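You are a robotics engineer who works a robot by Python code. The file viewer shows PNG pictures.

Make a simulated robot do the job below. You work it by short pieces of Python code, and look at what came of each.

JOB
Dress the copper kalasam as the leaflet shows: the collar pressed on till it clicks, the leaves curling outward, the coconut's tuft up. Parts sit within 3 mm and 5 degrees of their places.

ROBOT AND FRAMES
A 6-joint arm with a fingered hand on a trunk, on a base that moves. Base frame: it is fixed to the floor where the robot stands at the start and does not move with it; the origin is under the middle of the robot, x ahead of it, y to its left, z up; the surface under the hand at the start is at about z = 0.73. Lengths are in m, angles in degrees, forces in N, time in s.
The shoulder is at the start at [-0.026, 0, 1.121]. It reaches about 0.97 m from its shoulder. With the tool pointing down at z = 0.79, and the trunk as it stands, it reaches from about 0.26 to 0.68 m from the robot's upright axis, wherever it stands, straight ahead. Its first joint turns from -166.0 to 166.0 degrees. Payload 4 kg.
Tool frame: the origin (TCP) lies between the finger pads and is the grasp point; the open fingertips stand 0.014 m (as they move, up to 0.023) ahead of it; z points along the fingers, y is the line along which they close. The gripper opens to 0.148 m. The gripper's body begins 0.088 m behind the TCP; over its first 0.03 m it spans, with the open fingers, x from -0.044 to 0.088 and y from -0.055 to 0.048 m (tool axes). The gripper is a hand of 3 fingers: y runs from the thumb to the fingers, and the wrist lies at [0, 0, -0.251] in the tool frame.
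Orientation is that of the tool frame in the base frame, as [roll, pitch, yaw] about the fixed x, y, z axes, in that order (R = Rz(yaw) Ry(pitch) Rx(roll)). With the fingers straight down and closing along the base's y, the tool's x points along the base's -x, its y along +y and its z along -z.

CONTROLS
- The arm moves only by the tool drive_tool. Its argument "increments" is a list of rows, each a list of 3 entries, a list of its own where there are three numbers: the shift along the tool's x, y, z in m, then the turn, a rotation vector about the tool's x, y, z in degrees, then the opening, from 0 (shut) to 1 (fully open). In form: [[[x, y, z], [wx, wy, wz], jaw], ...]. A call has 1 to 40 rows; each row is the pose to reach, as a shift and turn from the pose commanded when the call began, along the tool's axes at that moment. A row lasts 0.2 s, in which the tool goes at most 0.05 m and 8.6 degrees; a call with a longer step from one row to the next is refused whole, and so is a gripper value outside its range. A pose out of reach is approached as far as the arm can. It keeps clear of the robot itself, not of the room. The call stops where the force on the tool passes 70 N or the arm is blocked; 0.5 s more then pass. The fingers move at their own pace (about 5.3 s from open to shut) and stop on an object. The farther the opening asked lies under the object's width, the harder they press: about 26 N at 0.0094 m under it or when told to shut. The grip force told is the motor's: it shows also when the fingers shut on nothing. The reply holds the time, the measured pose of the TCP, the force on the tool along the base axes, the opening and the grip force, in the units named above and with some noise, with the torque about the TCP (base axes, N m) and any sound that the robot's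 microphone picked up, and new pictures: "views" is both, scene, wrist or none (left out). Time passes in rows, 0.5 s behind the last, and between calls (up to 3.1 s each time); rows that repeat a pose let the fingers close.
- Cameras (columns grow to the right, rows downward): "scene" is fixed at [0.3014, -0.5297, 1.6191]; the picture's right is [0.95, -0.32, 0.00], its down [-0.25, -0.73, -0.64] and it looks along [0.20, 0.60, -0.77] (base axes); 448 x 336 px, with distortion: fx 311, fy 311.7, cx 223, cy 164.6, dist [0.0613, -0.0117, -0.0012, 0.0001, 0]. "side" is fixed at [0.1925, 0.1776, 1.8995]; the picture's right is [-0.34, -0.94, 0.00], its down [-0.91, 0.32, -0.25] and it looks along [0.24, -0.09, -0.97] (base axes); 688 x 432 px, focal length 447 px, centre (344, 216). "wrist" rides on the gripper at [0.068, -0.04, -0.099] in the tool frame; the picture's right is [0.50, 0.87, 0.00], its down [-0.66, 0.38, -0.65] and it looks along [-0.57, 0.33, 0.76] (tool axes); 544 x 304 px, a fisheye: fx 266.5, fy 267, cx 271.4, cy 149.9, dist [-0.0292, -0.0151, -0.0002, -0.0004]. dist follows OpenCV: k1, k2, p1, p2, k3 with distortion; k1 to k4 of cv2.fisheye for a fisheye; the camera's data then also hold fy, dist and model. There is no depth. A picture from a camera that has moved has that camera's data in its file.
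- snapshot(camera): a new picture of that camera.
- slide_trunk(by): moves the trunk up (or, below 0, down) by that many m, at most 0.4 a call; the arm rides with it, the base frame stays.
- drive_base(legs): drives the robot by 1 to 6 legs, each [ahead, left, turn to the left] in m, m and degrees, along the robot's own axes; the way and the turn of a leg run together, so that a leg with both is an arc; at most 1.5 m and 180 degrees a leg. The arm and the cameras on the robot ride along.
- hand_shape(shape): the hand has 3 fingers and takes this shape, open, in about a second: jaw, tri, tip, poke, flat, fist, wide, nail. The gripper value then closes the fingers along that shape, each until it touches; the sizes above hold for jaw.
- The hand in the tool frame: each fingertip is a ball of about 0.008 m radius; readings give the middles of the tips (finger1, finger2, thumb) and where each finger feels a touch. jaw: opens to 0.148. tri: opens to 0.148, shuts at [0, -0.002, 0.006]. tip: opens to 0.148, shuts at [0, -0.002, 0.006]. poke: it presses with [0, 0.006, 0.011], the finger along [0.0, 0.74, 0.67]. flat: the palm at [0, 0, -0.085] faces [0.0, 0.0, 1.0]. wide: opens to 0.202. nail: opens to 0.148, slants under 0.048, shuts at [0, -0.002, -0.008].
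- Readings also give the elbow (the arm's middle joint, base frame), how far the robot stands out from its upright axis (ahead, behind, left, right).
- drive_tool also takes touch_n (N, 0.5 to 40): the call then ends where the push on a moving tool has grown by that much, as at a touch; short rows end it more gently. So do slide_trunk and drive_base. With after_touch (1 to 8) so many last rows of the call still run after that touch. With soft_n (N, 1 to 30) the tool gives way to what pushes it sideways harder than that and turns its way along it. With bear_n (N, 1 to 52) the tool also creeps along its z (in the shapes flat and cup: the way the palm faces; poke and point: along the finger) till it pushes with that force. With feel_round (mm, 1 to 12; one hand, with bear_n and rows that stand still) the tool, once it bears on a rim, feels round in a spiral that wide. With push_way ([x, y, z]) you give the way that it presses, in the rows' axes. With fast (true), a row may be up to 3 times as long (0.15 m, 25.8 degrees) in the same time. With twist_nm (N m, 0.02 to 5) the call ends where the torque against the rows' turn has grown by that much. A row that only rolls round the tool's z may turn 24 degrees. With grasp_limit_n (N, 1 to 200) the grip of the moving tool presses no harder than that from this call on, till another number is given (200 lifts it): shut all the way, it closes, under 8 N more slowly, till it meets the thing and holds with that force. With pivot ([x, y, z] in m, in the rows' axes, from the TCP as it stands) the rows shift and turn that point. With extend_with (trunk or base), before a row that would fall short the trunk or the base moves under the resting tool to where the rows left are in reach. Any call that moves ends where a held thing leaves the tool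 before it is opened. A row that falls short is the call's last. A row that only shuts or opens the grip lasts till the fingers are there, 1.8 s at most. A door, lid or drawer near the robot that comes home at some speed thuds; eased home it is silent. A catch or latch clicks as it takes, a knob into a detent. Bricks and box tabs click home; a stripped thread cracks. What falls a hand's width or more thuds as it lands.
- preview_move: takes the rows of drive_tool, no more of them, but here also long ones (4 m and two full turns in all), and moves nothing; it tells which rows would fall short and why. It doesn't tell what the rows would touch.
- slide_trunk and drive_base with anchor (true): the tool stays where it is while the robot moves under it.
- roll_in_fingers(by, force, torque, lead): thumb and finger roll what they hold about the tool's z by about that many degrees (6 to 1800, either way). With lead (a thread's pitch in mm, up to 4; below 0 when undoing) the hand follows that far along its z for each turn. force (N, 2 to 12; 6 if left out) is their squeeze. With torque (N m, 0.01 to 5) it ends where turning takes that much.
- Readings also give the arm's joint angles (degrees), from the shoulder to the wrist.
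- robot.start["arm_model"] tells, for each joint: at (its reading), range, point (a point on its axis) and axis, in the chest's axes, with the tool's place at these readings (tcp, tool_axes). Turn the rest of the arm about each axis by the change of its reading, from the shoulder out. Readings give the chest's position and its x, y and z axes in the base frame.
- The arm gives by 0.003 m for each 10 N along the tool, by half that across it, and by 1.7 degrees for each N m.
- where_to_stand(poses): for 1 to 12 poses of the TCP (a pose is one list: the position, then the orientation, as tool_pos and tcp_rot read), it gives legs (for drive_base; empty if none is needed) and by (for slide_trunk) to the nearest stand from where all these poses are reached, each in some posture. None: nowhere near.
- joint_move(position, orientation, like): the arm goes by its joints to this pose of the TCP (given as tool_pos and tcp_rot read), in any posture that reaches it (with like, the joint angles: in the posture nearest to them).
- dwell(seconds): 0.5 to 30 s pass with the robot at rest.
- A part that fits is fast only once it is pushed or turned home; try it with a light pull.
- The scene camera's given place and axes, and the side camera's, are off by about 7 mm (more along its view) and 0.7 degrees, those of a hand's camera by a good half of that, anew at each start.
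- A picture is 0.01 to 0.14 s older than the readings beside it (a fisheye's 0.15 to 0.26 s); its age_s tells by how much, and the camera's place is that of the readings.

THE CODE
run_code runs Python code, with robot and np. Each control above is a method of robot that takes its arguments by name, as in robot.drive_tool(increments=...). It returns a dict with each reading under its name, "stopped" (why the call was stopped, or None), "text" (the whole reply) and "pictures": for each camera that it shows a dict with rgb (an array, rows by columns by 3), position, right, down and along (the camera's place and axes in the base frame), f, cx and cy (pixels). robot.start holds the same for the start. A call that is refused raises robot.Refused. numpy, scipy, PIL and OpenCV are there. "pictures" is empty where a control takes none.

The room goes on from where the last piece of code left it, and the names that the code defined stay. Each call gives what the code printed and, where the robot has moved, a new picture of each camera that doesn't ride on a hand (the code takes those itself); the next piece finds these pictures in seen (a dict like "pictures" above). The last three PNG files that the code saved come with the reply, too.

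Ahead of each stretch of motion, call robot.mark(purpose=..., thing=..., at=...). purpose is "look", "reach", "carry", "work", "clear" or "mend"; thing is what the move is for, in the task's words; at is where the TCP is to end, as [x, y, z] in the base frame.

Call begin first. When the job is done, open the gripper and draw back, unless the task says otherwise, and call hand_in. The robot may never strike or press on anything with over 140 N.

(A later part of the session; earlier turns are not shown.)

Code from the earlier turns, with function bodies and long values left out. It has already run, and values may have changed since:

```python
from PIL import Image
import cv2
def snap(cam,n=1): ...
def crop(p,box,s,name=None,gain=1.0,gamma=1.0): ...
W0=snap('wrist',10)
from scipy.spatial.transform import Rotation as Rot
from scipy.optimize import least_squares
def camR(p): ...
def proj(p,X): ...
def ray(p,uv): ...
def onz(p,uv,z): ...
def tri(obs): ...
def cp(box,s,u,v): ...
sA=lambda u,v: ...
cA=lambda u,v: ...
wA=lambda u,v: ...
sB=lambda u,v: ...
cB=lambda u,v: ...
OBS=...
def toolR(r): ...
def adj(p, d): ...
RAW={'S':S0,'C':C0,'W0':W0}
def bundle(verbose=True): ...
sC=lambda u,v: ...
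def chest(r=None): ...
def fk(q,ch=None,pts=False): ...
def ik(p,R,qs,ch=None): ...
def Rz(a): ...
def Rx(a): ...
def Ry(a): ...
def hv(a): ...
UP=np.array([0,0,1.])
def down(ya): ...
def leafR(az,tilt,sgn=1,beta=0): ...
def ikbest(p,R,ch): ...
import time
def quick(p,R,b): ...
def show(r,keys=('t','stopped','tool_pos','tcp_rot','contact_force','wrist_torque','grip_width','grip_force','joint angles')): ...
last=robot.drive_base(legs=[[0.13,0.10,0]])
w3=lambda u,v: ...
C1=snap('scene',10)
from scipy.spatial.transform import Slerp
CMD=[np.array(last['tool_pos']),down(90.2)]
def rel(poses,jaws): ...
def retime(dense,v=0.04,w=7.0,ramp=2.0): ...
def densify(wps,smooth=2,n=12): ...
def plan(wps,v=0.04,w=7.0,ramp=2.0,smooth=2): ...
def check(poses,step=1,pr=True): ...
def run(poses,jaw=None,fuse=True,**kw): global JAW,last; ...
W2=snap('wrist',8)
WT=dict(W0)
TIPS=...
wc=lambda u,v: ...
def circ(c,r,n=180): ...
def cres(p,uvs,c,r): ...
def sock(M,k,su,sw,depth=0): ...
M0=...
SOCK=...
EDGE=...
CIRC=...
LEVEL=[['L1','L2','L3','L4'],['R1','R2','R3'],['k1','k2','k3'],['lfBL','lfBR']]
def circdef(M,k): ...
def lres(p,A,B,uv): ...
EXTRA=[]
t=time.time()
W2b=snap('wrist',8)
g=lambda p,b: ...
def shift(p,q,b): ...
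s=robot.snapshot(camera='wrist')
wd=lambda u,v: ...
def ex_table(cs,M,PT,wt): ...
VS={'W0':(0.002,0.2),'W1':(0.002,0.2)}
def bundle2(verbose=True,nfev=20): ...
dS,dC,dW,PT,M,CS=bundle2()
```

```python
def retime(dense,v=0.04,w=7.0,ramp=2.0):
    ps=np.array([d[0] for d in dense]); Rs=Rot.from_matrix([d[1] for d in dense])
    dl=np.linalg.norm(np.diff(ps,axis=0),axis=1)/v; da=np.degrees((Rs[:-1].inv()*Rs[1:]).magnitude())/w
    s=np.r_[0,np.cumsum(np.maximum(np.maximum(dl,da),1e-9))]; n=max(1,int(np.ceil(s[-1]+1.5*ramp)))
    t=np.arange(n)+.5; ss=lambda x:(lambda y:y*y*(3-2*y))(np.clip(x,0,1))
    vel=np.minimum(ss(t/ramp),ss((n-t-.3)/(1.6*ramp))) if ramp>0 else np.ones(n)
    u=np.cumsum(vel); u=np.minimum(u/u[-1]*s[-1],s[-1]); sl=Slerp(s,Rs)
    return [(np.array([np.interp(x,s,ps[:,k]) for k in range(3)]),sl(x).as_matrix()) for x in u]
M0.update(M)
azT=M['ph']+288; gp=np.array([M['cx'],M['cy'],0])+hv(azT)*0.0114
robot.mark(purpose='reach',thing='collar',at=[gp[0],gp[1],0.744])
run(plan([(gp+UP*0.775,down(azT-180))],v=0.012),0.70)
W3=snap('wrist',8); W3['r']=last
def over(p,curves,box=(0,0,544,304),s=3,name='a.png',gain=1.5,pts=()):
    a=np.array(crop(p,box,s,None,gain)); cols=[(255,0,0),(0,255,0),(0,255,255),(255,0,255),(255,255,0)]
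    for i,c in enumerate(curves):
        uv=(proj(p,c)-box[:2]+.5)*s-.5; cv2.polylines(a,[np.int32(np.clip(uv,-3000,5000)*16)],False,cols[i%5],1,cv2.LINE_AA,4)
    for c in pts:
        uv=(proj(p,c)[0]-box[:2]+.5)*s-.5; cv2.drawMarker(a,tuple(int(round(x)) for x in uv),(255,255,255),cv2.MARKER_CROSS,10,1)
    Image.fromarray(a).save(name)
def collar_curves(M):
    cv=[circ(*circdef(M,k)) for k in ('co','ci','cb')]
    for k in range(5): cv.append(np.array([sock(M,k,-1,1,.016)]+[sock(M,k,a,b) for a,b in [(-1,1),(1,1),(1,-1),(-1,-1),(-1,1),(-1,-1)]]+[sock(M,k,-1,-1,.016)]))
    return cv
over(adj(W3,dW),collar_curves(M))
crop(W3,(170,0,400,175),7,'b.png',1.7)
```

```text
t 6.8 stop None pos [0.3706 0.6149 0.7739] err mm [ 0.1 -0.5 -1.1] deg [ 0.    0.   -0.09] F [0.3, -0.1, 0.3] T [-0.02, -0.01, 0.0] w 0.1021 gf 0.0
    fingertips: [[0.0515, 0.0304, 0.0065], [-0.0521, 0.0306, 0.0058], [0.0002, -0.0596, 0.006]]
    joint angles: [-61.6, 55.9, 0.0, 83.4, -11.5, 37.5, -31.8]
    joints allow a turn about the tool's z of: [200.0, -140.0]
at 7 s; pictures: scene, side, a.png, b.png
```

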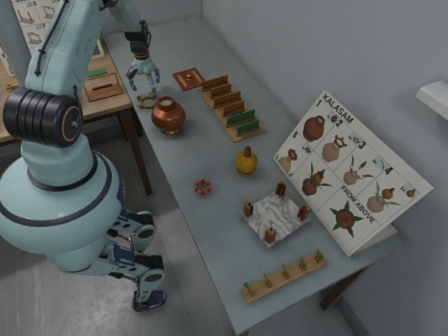

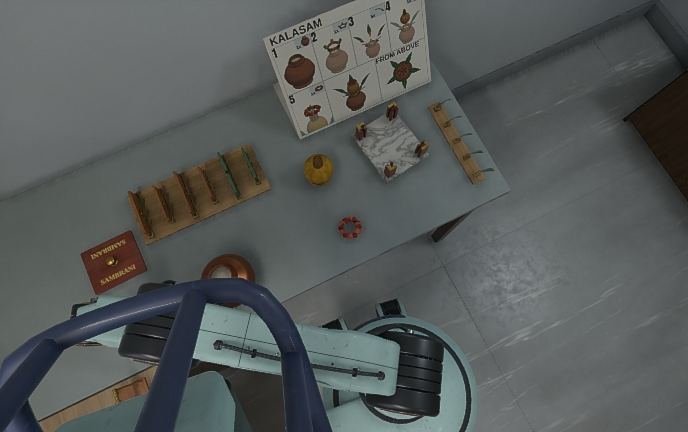

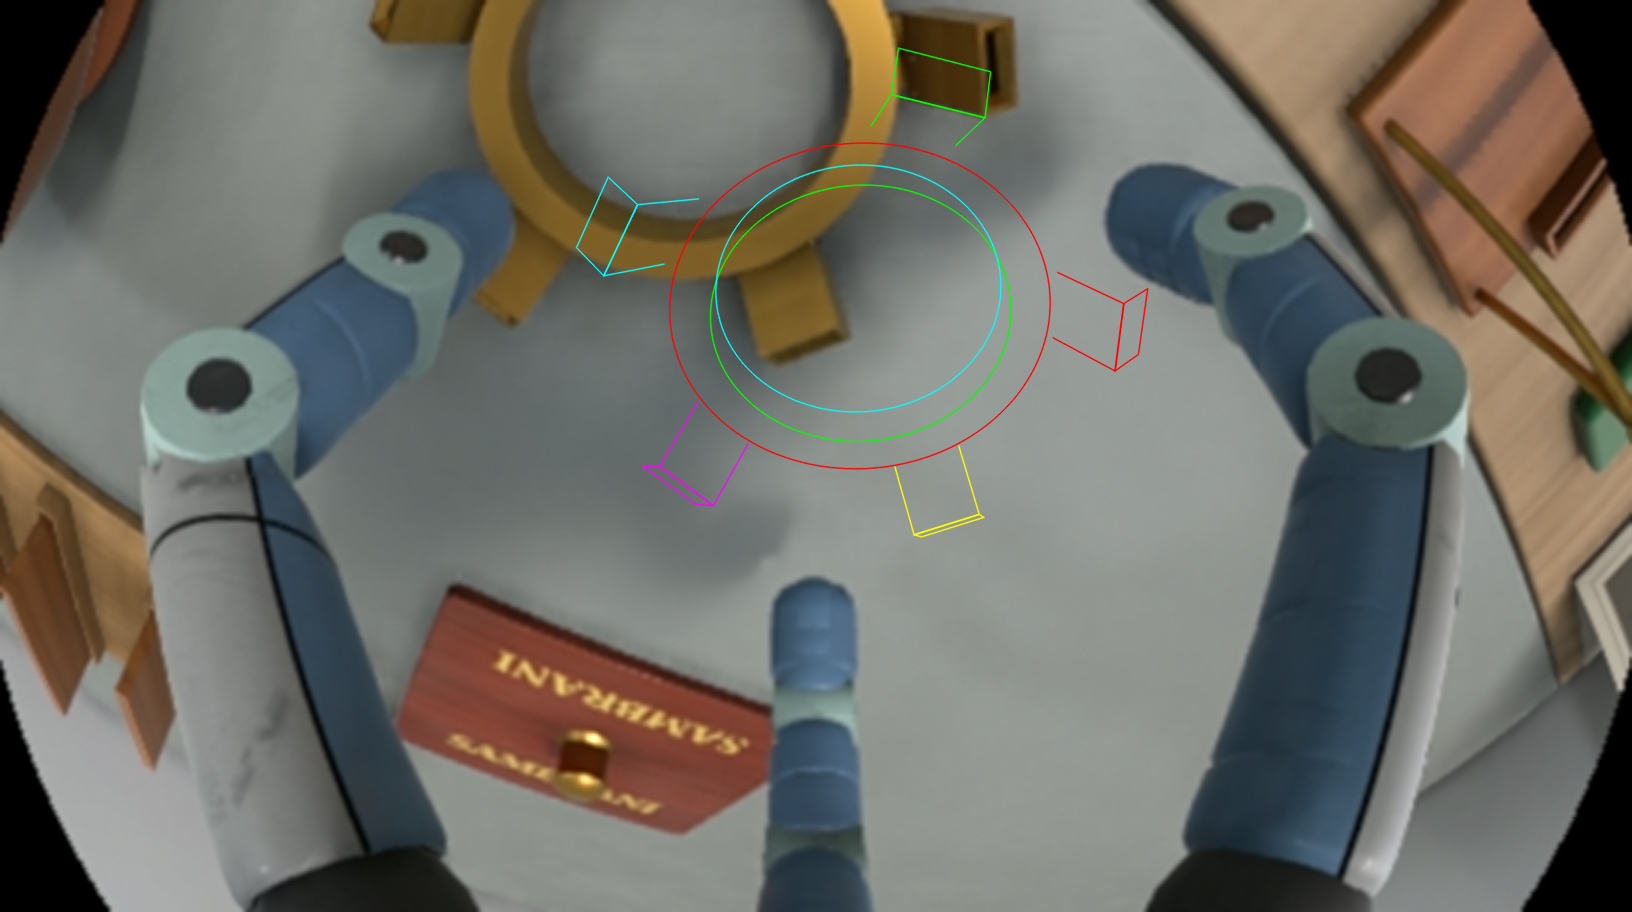

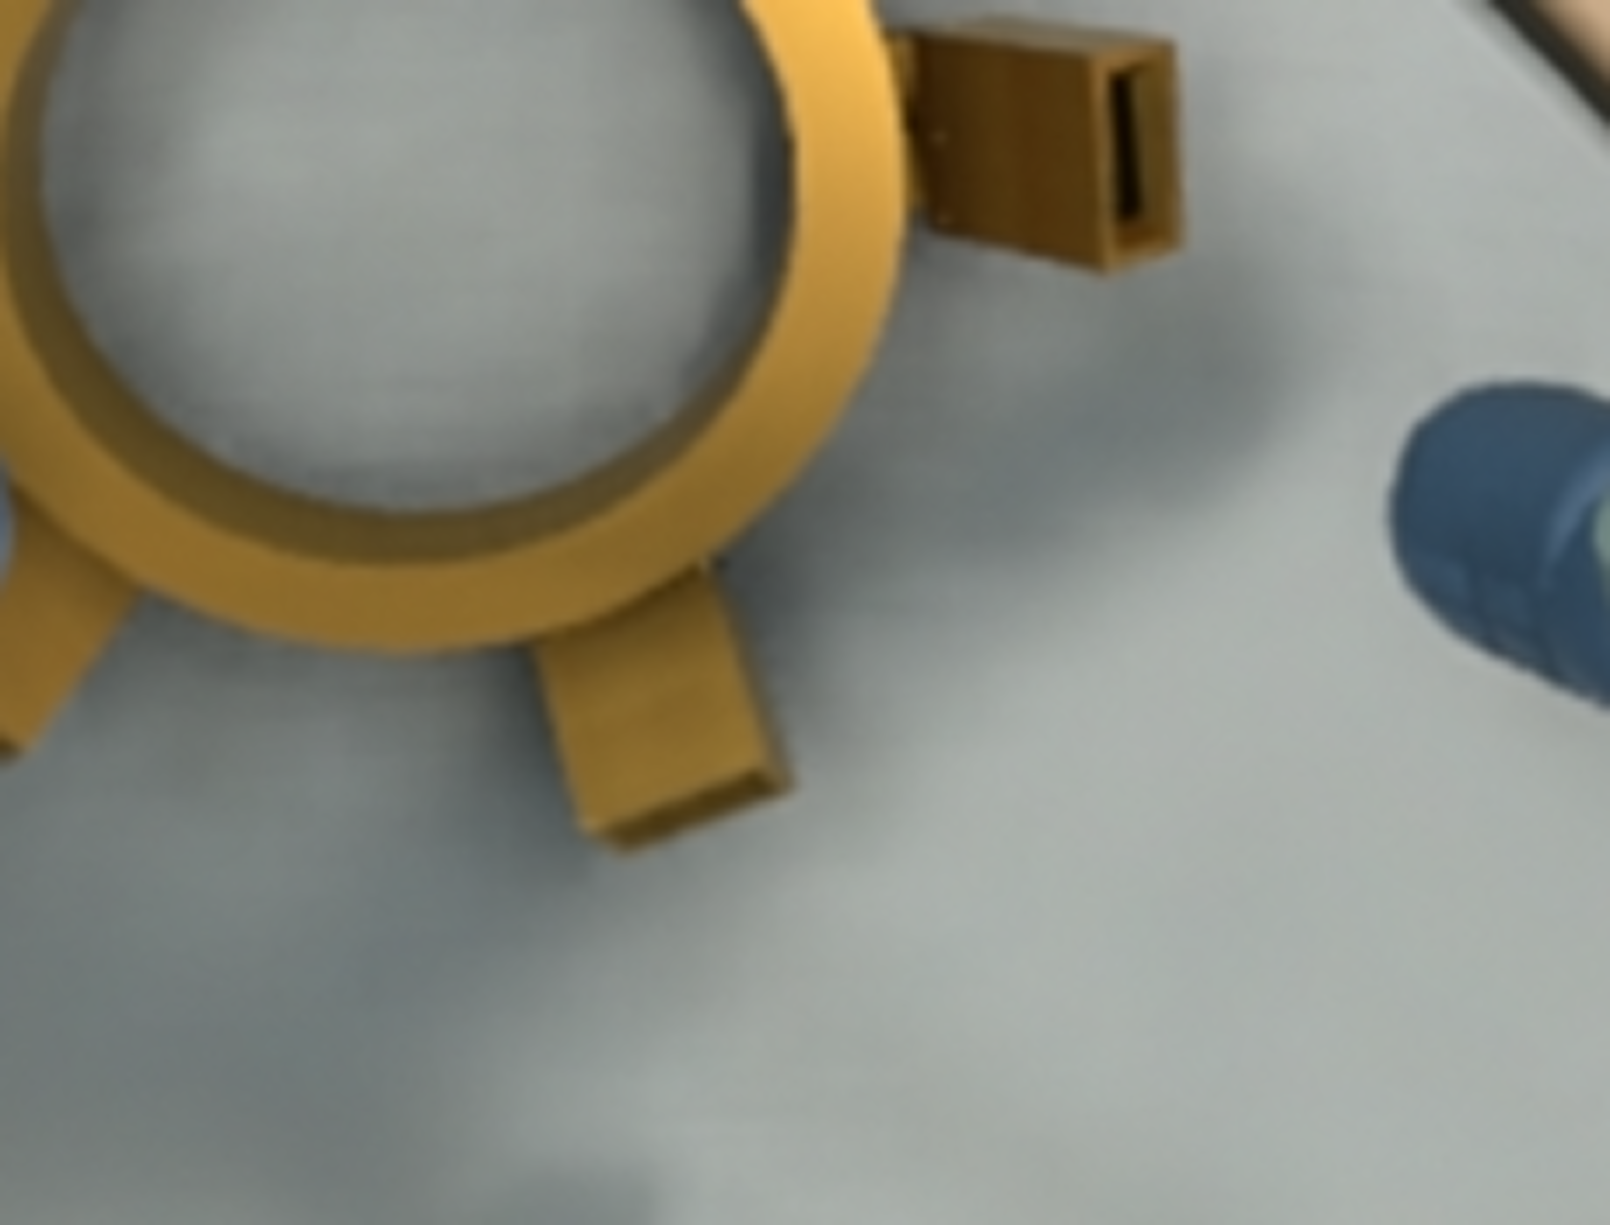

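```python
Wc=adj(W3,dW)
for n,uv in dict(L1=(395,725),L2=(449,592),L4=(686,836)).items(): print(n,proj(Wc,PT[n])[0]-w3(*uv))
W3b=snap('wrist',8); print(shift(W3,W3b,(170,0,345,125)),W3b['position']-W3['position'])
C2=snap('scene',10); S2=snap('side',8)
a=crop(C1,(120,65,200,145),10,None,1.6); b=crop(C2,(120,65,200,145),10,None,1.6)
im=Image.new('RGB',(1600,800)); im.paste(a,(0,0)); im.paste(b,(800,0)); im.save('a.png')
print(last['text'])
d=np.abs(C2['rgbf']-C1['rgbf']).mean(2); Image.fromarray(np.clip(d*5,0,255).astype(np.uint8)).resize((1344,1008)).save('b.png')
```

```text
L1 [-1.4159  1.9398]
L2 [-1.4971 -1.1897]
L4 [-2.2207 -0.8479]
[-0.0065 -0.0049] [0. 0. 0.]
t: 6.8
tool_pos: [0.3706, 0.6149, 0.7739]
tcp_rot: [180.0, 0.0, -167.6]
contact_force: [0.3, -0.1, 0.3]
wrist_torque: [-0.02, -0.01, 0.0]
grip_width: 0.1021
grip_force: 0.0
shape: jaw
fingertips: [[0.0515, 0.0304, 0.0065], [-0.0521, 0.0306, 0.0058], [0.0002, -0.0596, 0.006]]
joint angles: [-61.6, 55.9, 0.0, 83.4, -11.5, 37.5, -31.8]
elbow: [0.2853, 0.3896, 1.2785]
joints allow a turn about the tool's z of: [200.0, -140.0]
trunk travel left (down, up): [-0.271, 0.046]
robot x, y, heading: [0.1279, 0.1012, 0.3]
stands out: [0.309, 0.281, 0.576, 0.26]
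chest position: [0.0741, 0.1002, 1.1258]
chest axes: [[0.9907, 0.0033, -0.1363], [-0.0033, 1.0, 0.0], [0.1363, 0.0005, 0.9907]]
at 7 s; pictures: a.png, b.png
```

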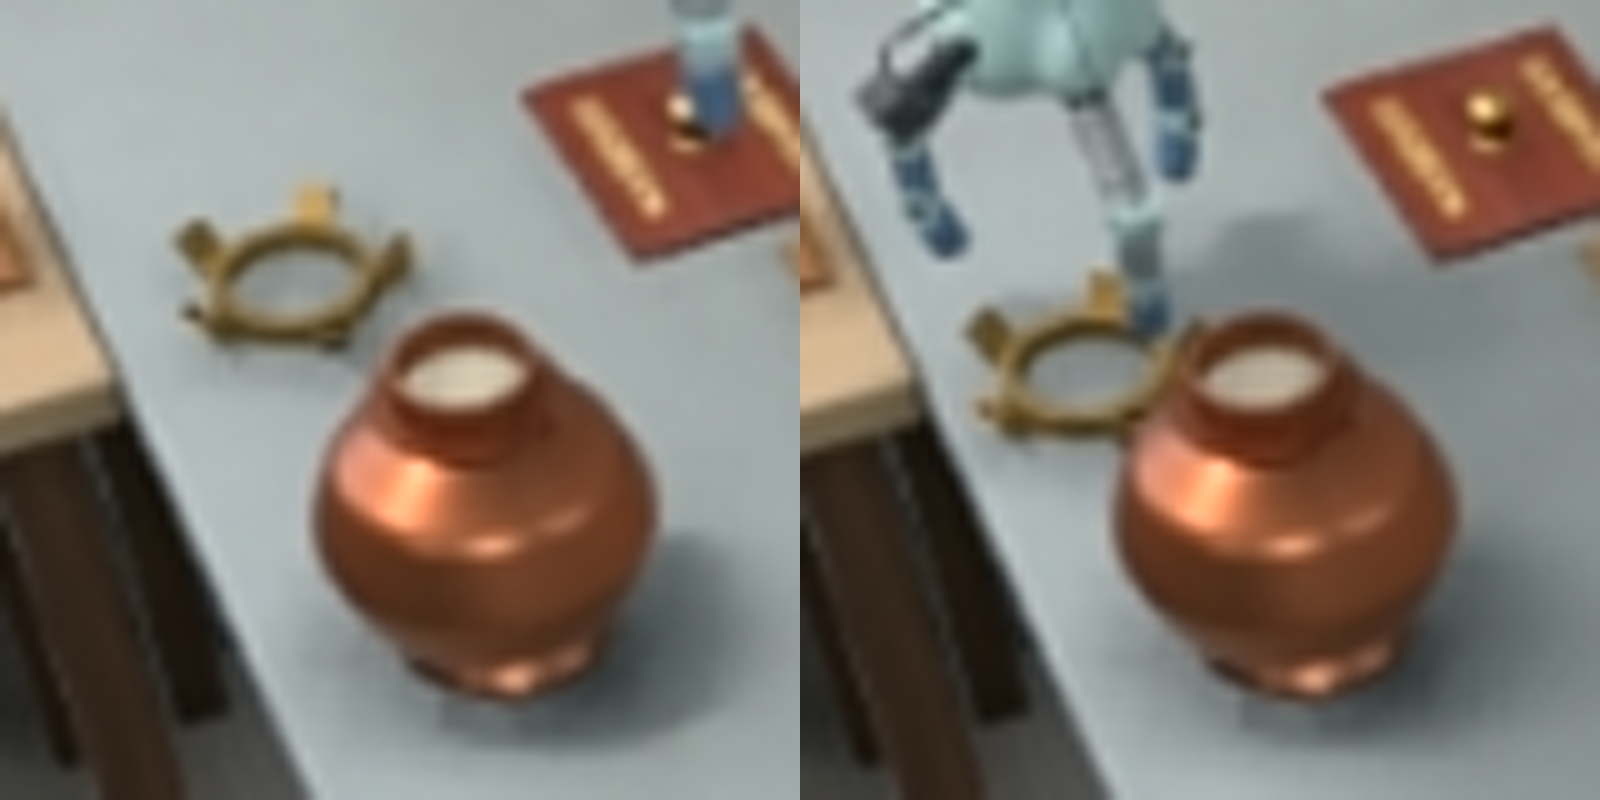

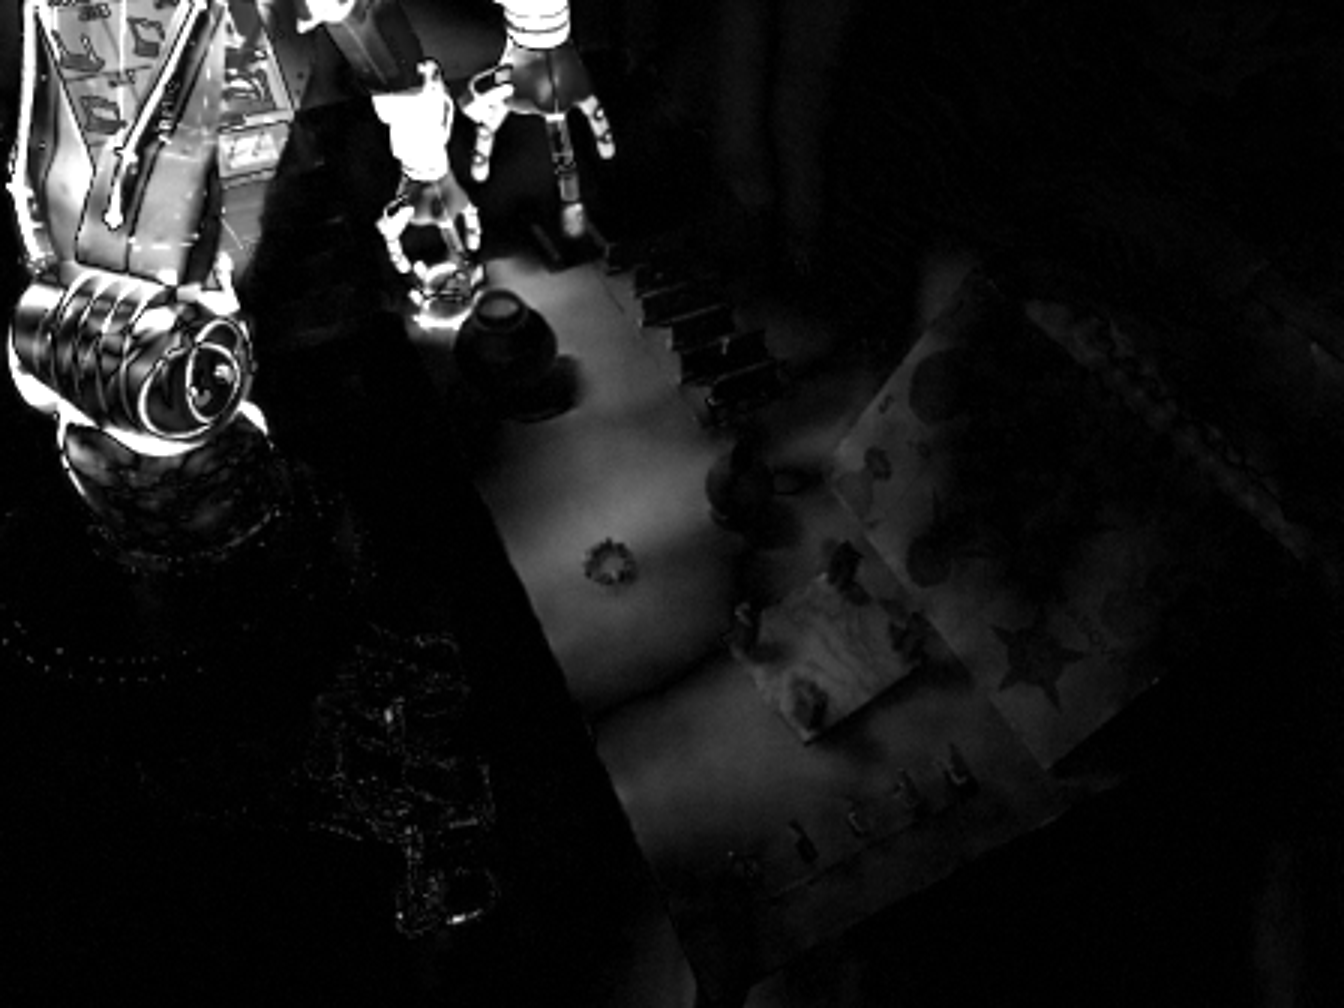

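```python
we=lambda u,v:cp((170,0),7,u,v)
RAW['W3']=W3
for n,uv in dict(L1=(394,732),L2=(447,591),L4=(684,837)).items(): OBS[n].append(('W3',w3(*uv)))
M0.update(cx2=.345,cy2=.572,ph2=-5.)
VS['W2']=(0.0015,0.15)
TIPS+=[([0.0002,-0.0596,0.006],[(465,170),(498,183),(515,220),(505,255)]),([0.0515,0.0304,0.0065],[(1160,163),(1122,178),(1105,217),(1118,258)]),([-0.0521,0.0306,0.0058],[(814,577),(785,590),(843,590),(772,620),(856,620)])]
def ex_c2(cs,M,PT,wt):
    N=dict(M,cx=M['cx2'],cy=M['cy2'],ph=M['ph2']); p=cs['W3']; r=[]
    for k,a,b,uv in [(2,1,1,we(1175,37)),(2,1,-1,we(1186,247)),(2,-1,-1,we(1103,279)),(2,-1,1,we(1088,55)),(1,1,1,we(799,789)),(1,1,-1,we(624,857)),(1,-1,-1,we(580,828)),(4,1,1,w3(370,24)),(4,-1,1,w3(383,44)),(0,1,1,w3(512,327)),(0,1,-1,w3(471,299))]:
        r+=list((proj(p,sock(N,k,a,b))[0]-uv)/.5)
    for k,a,b,uv in [(2,-1,-1,we(930,232)),(2,1,1,we(1000,16)),(2,-1,1,we(925,33)),(1,-1,-1,we(533,650)),(1,-1,1,we(700,572)),(4,-1,1,w3(470,42)),(0,-1,1,we(135,598))]:
        r.append(lres(p,sock(N,k,a,b),sock(N,k,a,b,.02),uv)/.5)
    for k,uvs in [('co',[we(*q) for q in [(872,10),(908,180),(880,350),(800,480),(600,620),(400,653),(200,612)]]+[w3(469,85),w3(482,10)]),('ci',[we(*q) for q in [(745,10),(797,180),(760,350),(620,515),(400,567),(200,522),(60,400)]]+[w3(509,85)]),('cb',[we(*q) for q in [(410,511),(230,470),(90,335),(40,170),(600,465)]])]:
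        r+=list(np.array(cres(p,uvs,*circdef(N,k)))/.6)
    return r
EXTRA[:]=[ex_table,ex_c2]
dS,dC,dW,PT,M,CS=bundle2(); M0.update(M)
wt=adj(WT,dW)
for uv in [(403,247),(219,387)]:
    d=ray(wt,w3(*uv)); print(wt['position']+d*(0.009-wt['position'][0])/d[0])
N=dict(M,cx=M['cx2'],cy=M['cy2'],ph=M['ph2'])
over(CS['W3'],collar_curves(N),(110,0,360,140),6)
```

```text
[-2.4941 -0.1745 10.6364] [ 0.0835  0.2201 -0.3765]
[4.6102 4.9712 1.331 ] [-0.3786  0.548  -0.3843]
[0.7925 1.5002 5.8978] [-0.1744 -0.043   0.2518]
W0 [-0.2199  1.0475  0.8585] [-0.008   0.1596  0.1508]
W1 [-2.0951 -0.2828  0.7128] [0.0973 0.067  0.0151]
W2 [-0.2005  0.6586  0.6999] [0.0167 0.0821 0.0257]
W3 [ 0.1352 -0.1101 -0.133 ] [ 0.0273 -0.076  -0.0062]
sd wrist [0.3422 0.3477 0.3816] [0.1089 0.1288 0.0853] tip r 0.008526131824949183
{'pts': (0.48, 1.5), 'prior': (0.77, 1.2), 'view': (0.45, 0.9), 'tips': (0.98, 2.3), 'level': (0.24, 0.6), 'sock': (0.79, 1.8), 'edge': (0.91, 1.7), 'circ': (0.87, 2.1), 'x0': (0.53, 0.8), 'x1': (2.45, 11.5)}
{'cx': (0.3677, 0.0009), 'cy': (0.6276, 0.0009), 'cz': (0.739, 0.0012), 'Ro': (0.037, 0.0003), 'Ri': (0.0292, 0.0002), 'h': (0.0105, 0.0004), 'ph': (-5.5249, 0.1724), 'rs': (0.0518, 0.0004), 'zs': (0.0079, 0.0003), 'tilt': (38.0319, 0.755), 'ht': (0.0044, 0.0001), 'hw': (0.0074, 0.0001), 'px': (0.408, 0.0011), 'py': (0.3996, 0.0012), 'pz': (0.8589, 0.0021), 'pRo': (0.028, 0.0006), 'pRi': (0.0247, 0.0003), 'lz': (0.8457, 0.0023), 'lR': (0.0377, 0.0004), 'cx2': (0.3548, 0.0006), 'cy2': (0.5709, 0.0006), 'ph2': (-4.5003, 0.1491)}
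{'L1': [0.6316, 0.6186, 0.734], 'L2': [0.5138, 0.6005, 0.7341], 'L3': [0.4939, 0.737, 0.7339], 'L4': [0.6138, 0.7559, 0.7342], 'R1': [0.5793, 0.5897, 0.7323], 'R2': [0.6221, 0.2341, 0.7324], 'R3': [0.7691, 0.2516, 0.7324], 'gar': [0.4476, 0.0687, 0.7339], 'lfBL': [0.7333, 0.1143, 0.7313], 'g1': [0.7372, 0.2722, 0.7828], 'g2': [0.7451, 0.3353, 0.7829], 'w1': [0.7221, 0.3949, 0.7866], 'w3': [0.7072, 0.5166, 0.7871], 'w4': [0.7149, 0.581, 0.7866], 'k1': [0.4512, -0.2909, 0.7323], 'k2': [0.4561, -0.3289, 0.7323], 'k3': [0.7138, -0.298, 0.7323], 'lfTL': [0.8821, 0.1331, 0.9925], 'lfBR': [0.7845, -0.3019, 0.7313], 'tuft': [0.6176, 0.097, 0.8508]}
W2 co [-0.1 -0.8  0.   0.1  0.2  0.5 -0.3 -1.3  0.3  0.8  0.6]
W2 ci [ 0.9 -0.7 -0.9  0.2  0.1  0.7  0.3 -0.2 -0.2 -0.3 -0.   0.8]
W2 cb [ 0.3 -0.1 -0.1]
S co [-0.5 -1.1 -0.1 -0.4 -0.6]
W0 po [-0.6  0.  -0.4  0.1  0.   0.7]
W0 pi [ 0.2 -0.5 -0.5 -0.1  0.5]
W0 pl [-0.6 -0.7  0.8  1.2]
W1 pl [-0.9 -0.5 -0.1  0.3  0.5]
W1 pi [-0.   0.   0.7  0.4 -0.1]
C po [-0.4 -0.3 -0.1  0.4]
S pi [-0.9 -0.3 -0.5 -0.1]
[ 0.009  -0.0607 -0.0171]
[ 0.009  -0.0673 -0.0487]
at 7 s; pictures: a.png
```

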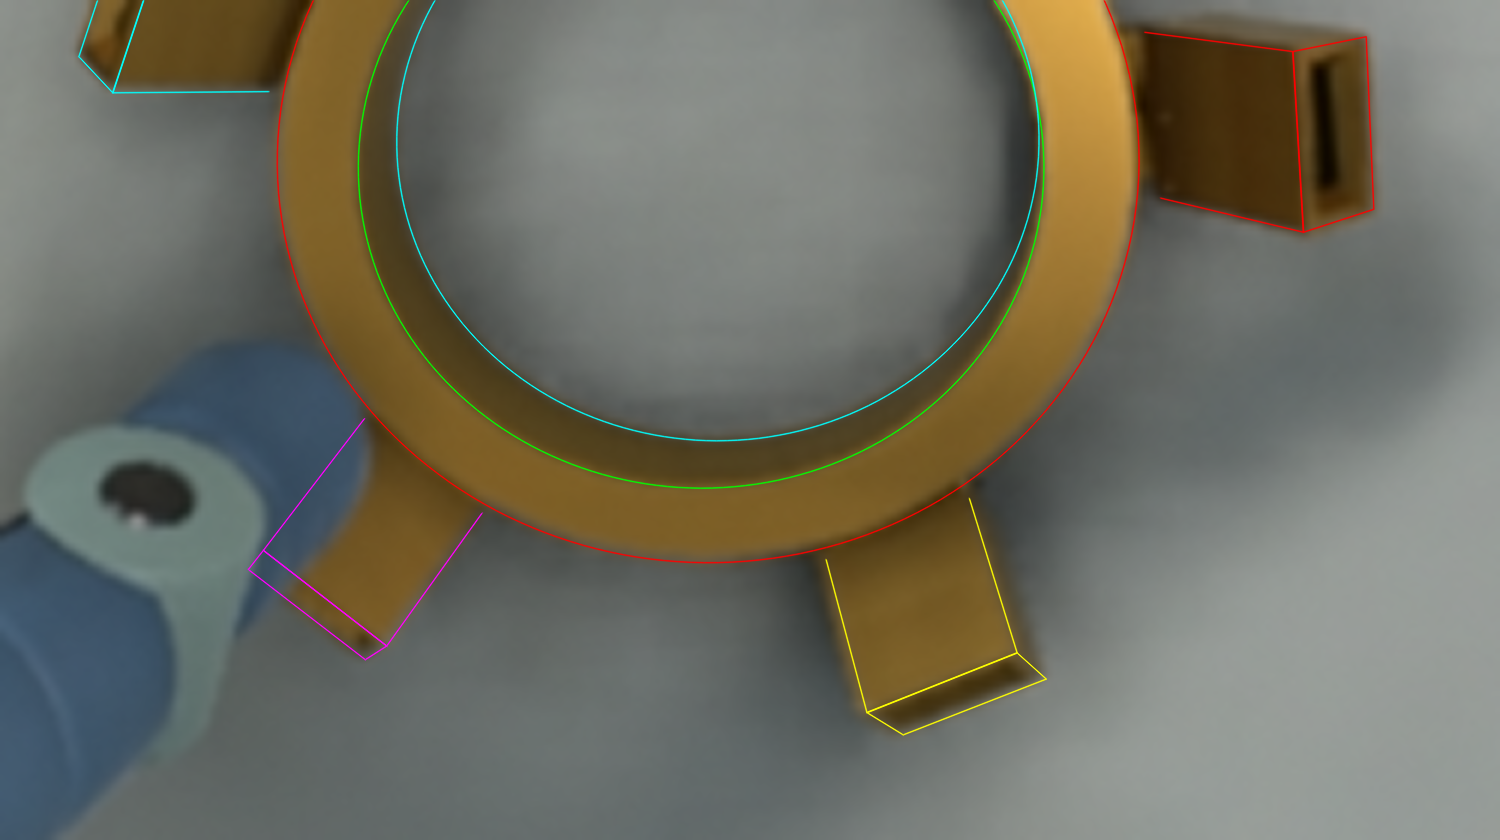

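```python
def ex_c2(cs,M,PT,wt):
    N=dict(M,cx=M['cx2'],cy=M['cy2'],ph=M['ph2']); p=cs['W3']; r=[]
    for k,a,b,uv in [(2,1,1,we(1175,37)),(2,1,-1,we(1186,247)),(2,-1,-1,we(1103,279)),(2,-1,1,we(1088,55)),(1,1,1,we(799,789)),(1,1,-1,we(624,857)),(1,-1,-1,we(580,828)),(4,1,1,w3(370,24)),(4,-1,1,w3(383,44)),(0,1,1,w3(512,327))]:
        r+=list((proj(p,sock(N,k,a,b))[0]-uv)/.5)
    for k,a,b,uv in [(2,-1,-1,we(930,232)),(2,1,1,we(1000,16)),(2,-1,1,we(925,33)),(1,-1,-1,we(533,650)),(1,-1,1,we(700,572)),(4,-1,1,w3(470,42)),(0,-1,1,we(135,598))]:
        r.append(lres(p,sock(N,k,a,b),sock(N,k,a,b,.02),uv)/.5)
    for k,uvs in [('co',[we(*q) for q in [(872,10),(908,180),(880,350),(800,480),(600,620),(400,653),(200,612)]]+[w3(469,85),w3(482,10)]),('ci',[we(*q) for q in [(745,10),(797,180),(760,350),(620,515),(400,567),(200,522),(60,400)]]+[w3(509,85)]),('cb',[we(*q) for q in [(410,511),(230,470),(90,335),(40,170),(600,465)]])]:
        r+=list(np.array(cres(p,uvs,*circdef(N,k)))/.6)
    return r
EXTRA[:]=[ex_table,ex_c2]
azT=M['ph2']+288; gp=np.array([M['cx2'],M['cy2'],0])+hv(azT)*0.0112
robot.mark(purpose='reach',thing='collar',at=[gp[0],gp[1],0.744])
run(plan([(gp+UP*0.775,down(azT-180)),(gp+UP*0.750,down(azT-180))],v=0.014),0.70)
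W4=snap('wrist',8); W4['r']=last
over(adj(W4,dW),collar_curves(N),(130,10,410,230),6)
crop(W4,(170,30,400,220),7,'b.png',1.7)
```

```text
t 8.8 stop None pos [0.3579 0.5596 0.7512] err mm [ 0.5 -0.4  1.2] deg [ 0.02 -0.1   0.  ] F [-0.5, 0.1, 0.6] T [0.01, -0.01, 0.03] w 0.1021 gf 0.0
    fingertips: [[0.0515, 0.0304, 0.0065], [-0.0521, 0.0306, 0.0058], [0.0002, -0.0596, 0.006]]
    joint angles: [-59.7, 53.2, 0.0, 96.0, -14.9, 27.5, -30.5]
    joints allow a turn about the tool's z of: [200.0, -140.0]
at 9 s; pictures: scene, side, a.png, b.png
```

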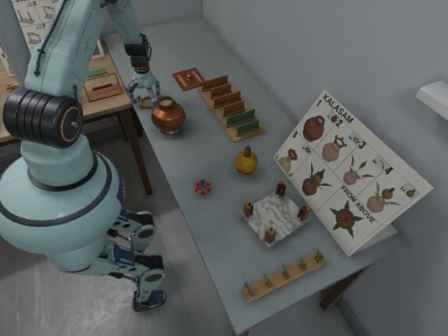

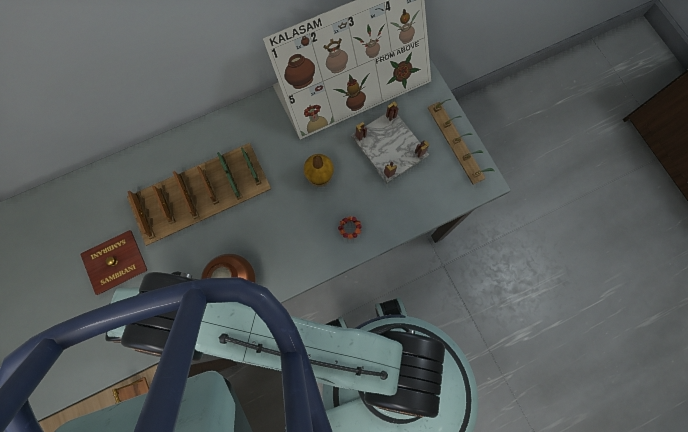

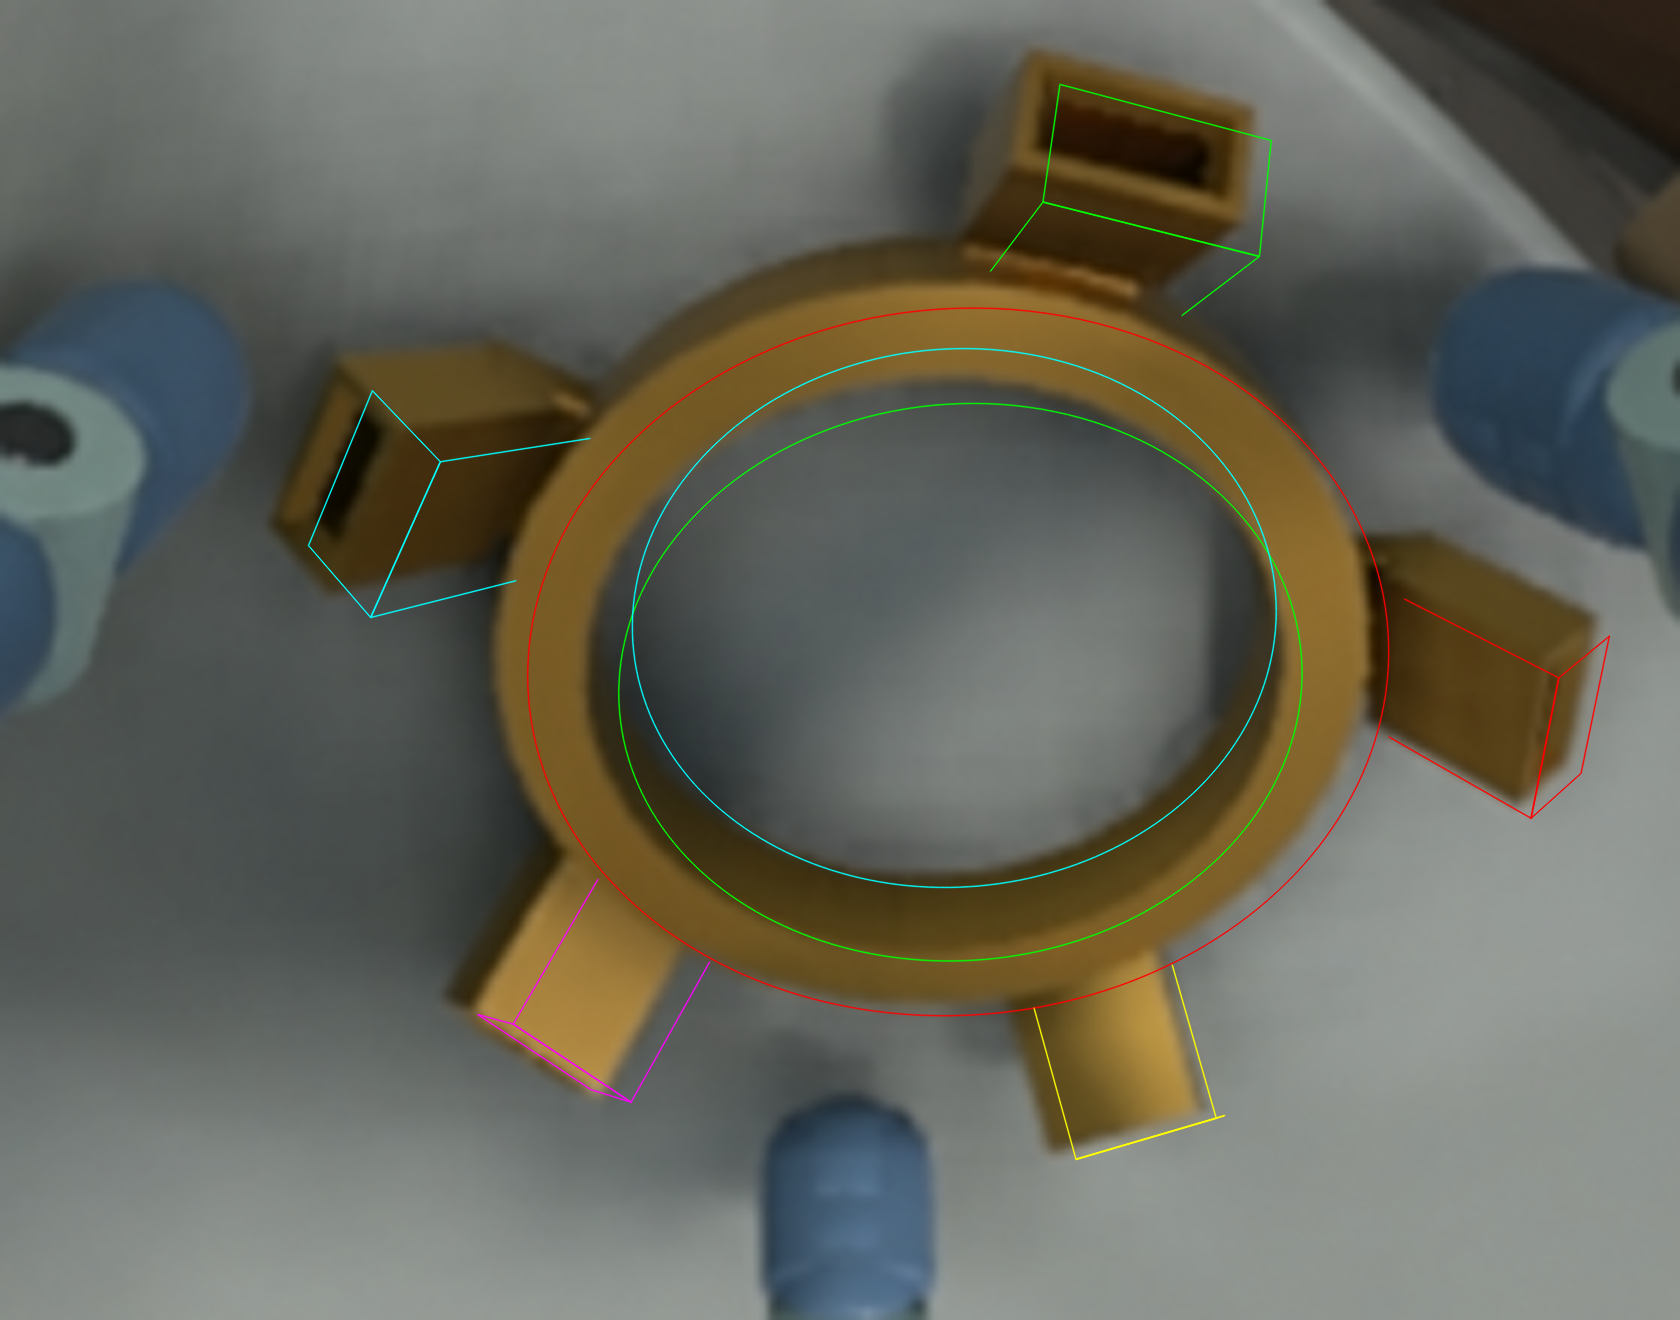

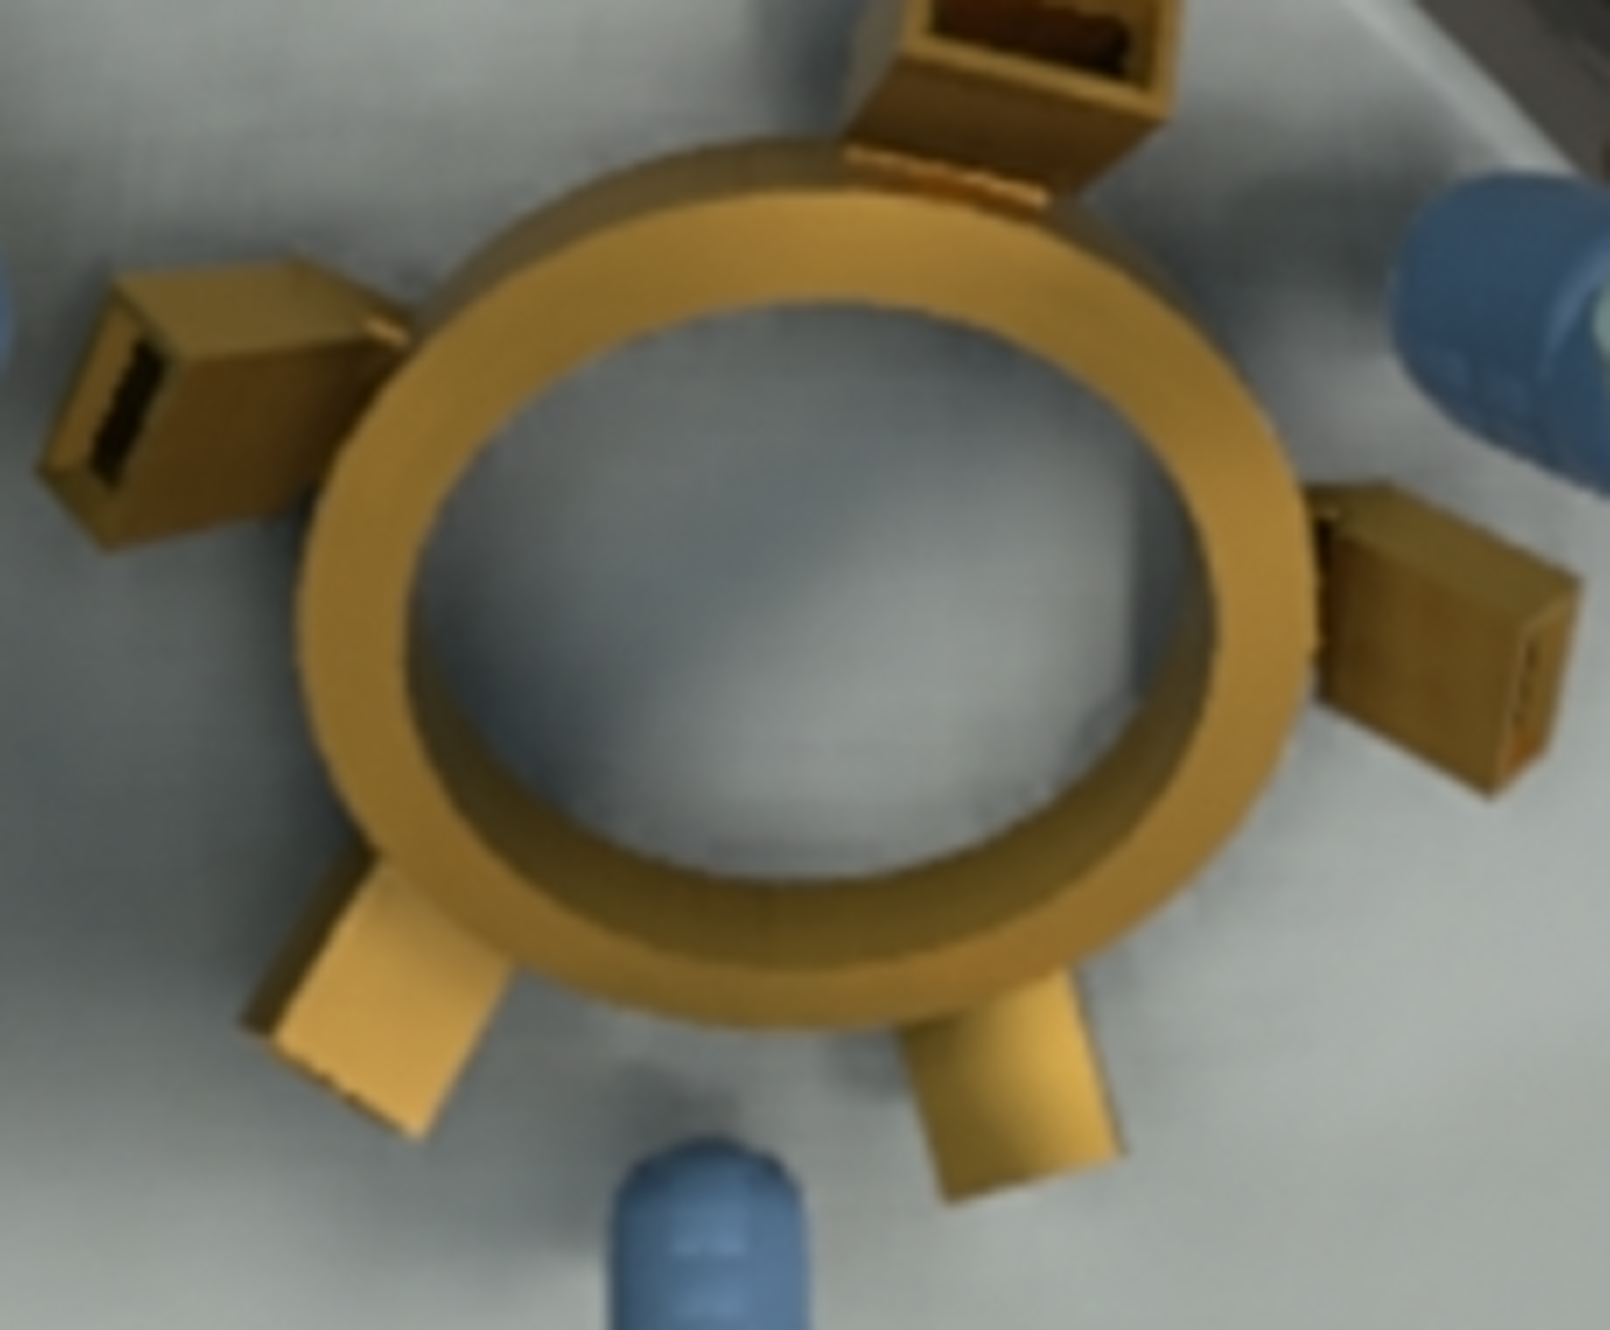

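```python
over(adj(W4,dW),[],(0,140,300,304),5,'a.png',pts=[PT[n] for n in ('L1','L2','L3','L4','R1')])
wf=lambda u,v:cp((170,30),7,u,v); wg=lambda u,v:cp((130,10),6,u,v)
D4=dict(pts=[(2,1,1,wf(1586,580)),(2,1,-1,wf(1548,755)),(2,-1,-1,wf(1490,802)),(2,-1,1,wf(1520,628)),(1,-1,1,wf(1125,1155)),(1,-1,-1,wf(945,1207)),(0,1,-1,wf(238,1022)),(0,-1,-1,wf(272,1040)),(0,-1,1,wf(421,1142)),(4,1,-1,wf(113,276)),(4,1,1,wf(33,470)),(4,-1,1,wf(105,553)),(4,-1,-1,wf(190,362)),(3,1,1,wg(1030,46)),(3,1,-1,wg(1256,106)),(3,-1,-1,wg(1242,225)),(3,-1,1,wg(1011,166))],
 ed=[(2,-1,-1,wf(1325,702)),(2,1,1,wf(1392,483)),(1,-1,-1,wf(897,1035)),(1,-1,1,wf(1072,975)),(0,-1,-1,wf(380,868)),(0,-1,1,wf(515,968)),(4,1,-1,wf(298,258)),(4,-1,-1,wf(365,335)),(4,-1,1,wf(290,510)),(3,-1,-1,wf(1085,192)),(3,-1,1,wf(848,130))],
 ci=[('co',[wf(*q) for q in [(296,630),(335,455),(480,287),(650,210),(820,191),(1130,280),(1260,410),(1318,620),(1285,760),(1180,895),(790,1028),(600,1000),(335,785)]]),('ci',[wf(*q) for q in [(406,650),(450,490),(600,352),(820,301),(1040,350),(1170,475),(1217,630),(1160,805),(1000,925),(790,967),(600,925),(460,800)]]),('cb',[wf(*q) for q in [(790,880),(620,848),(960,848)]])])
def col_res(p,N,D):
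    r=[]
    for k,a,b,uv in D.get('pts',[]): r+=list((proj(p,sock(N,k,a,b))[0]-uv)/.5)
    for k,a,b,uv in D.get('ed',[]): r.append(lres(p,sock(N,k,a,b),sock(N,k,a,b,.02),uv)/.5)
    for k,uvs in D.get('ci',[]): r+=list(np.array(cres(p,uvs,*circdef(N,k)))/.6)
    return np.array(r)
p4=adj(W4,dW); ks=['cx','cy','cz','ph','Ri','h','rs','zs','tilt','ht','hw']
s=least_squares(lambda x:col_res(p4,dict(N,**dict(zip(ks,x))),D4),[N[k] for k in ks],x_scale='jac'); N4=dict(N,**dict(zip(ks,s.x))); print(dict(zip(ks,s.x.round(5))),s.fun.round(1))
Rt=toolR(last); print(Rt.T@(W4['position']-last['tool_pos']),CMD[1].T@(W4['position']-CMD[0]))
```

```text
{'cx': np.float64(0.35452), 'cy': np.float64(0.56748), 'cz': np.float64(0.73993), 'ph': np.float64(-4.93317), 'Ri': np.float64(0.02925), 'h': np.float64(0.01045), 'rs': np.float64(0.05196), 'zs': np.float64(0.00797), 'tilt': np.float64(37.62611), 'ht': np.float64(0.00437), 'hw': np.float64(0.00777)} [ 0.2 -0.2  0.9 -1.   0.1  0.4  1.4 -0.2 -1.7  0.3 -0.1 -0.2 -0.9  1.3  1.  -0.9  0.3 -1.9 -0.5  0.4  0.1  0.2  0.1  0.6  0.1 -0.5 -0.3  0.2 -0.1  0.5  0.2
 -0.1 -0.3 -0.3 -1.3 -0.1  0.4 -1.1 -1.   0.4  0.3  0.3  0.2  0.3  0.4 -0.4 -0.8 -1.3 -0.3  1.   1.1  0.9  0.3 -0.5 -0.2  1.  -0.  -0.6  0.3  0.1 -0.4  0.2
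 -0.7  0.5 -0.  -1.1 -0.   0.  -0.3  1.4  0.2 -0.8  0.6]
[ 0.0693 -0.0398 -0.1   ] [ 0.0692 -0.0401 -0.1007]
at 9 s; pictures: a.png
```

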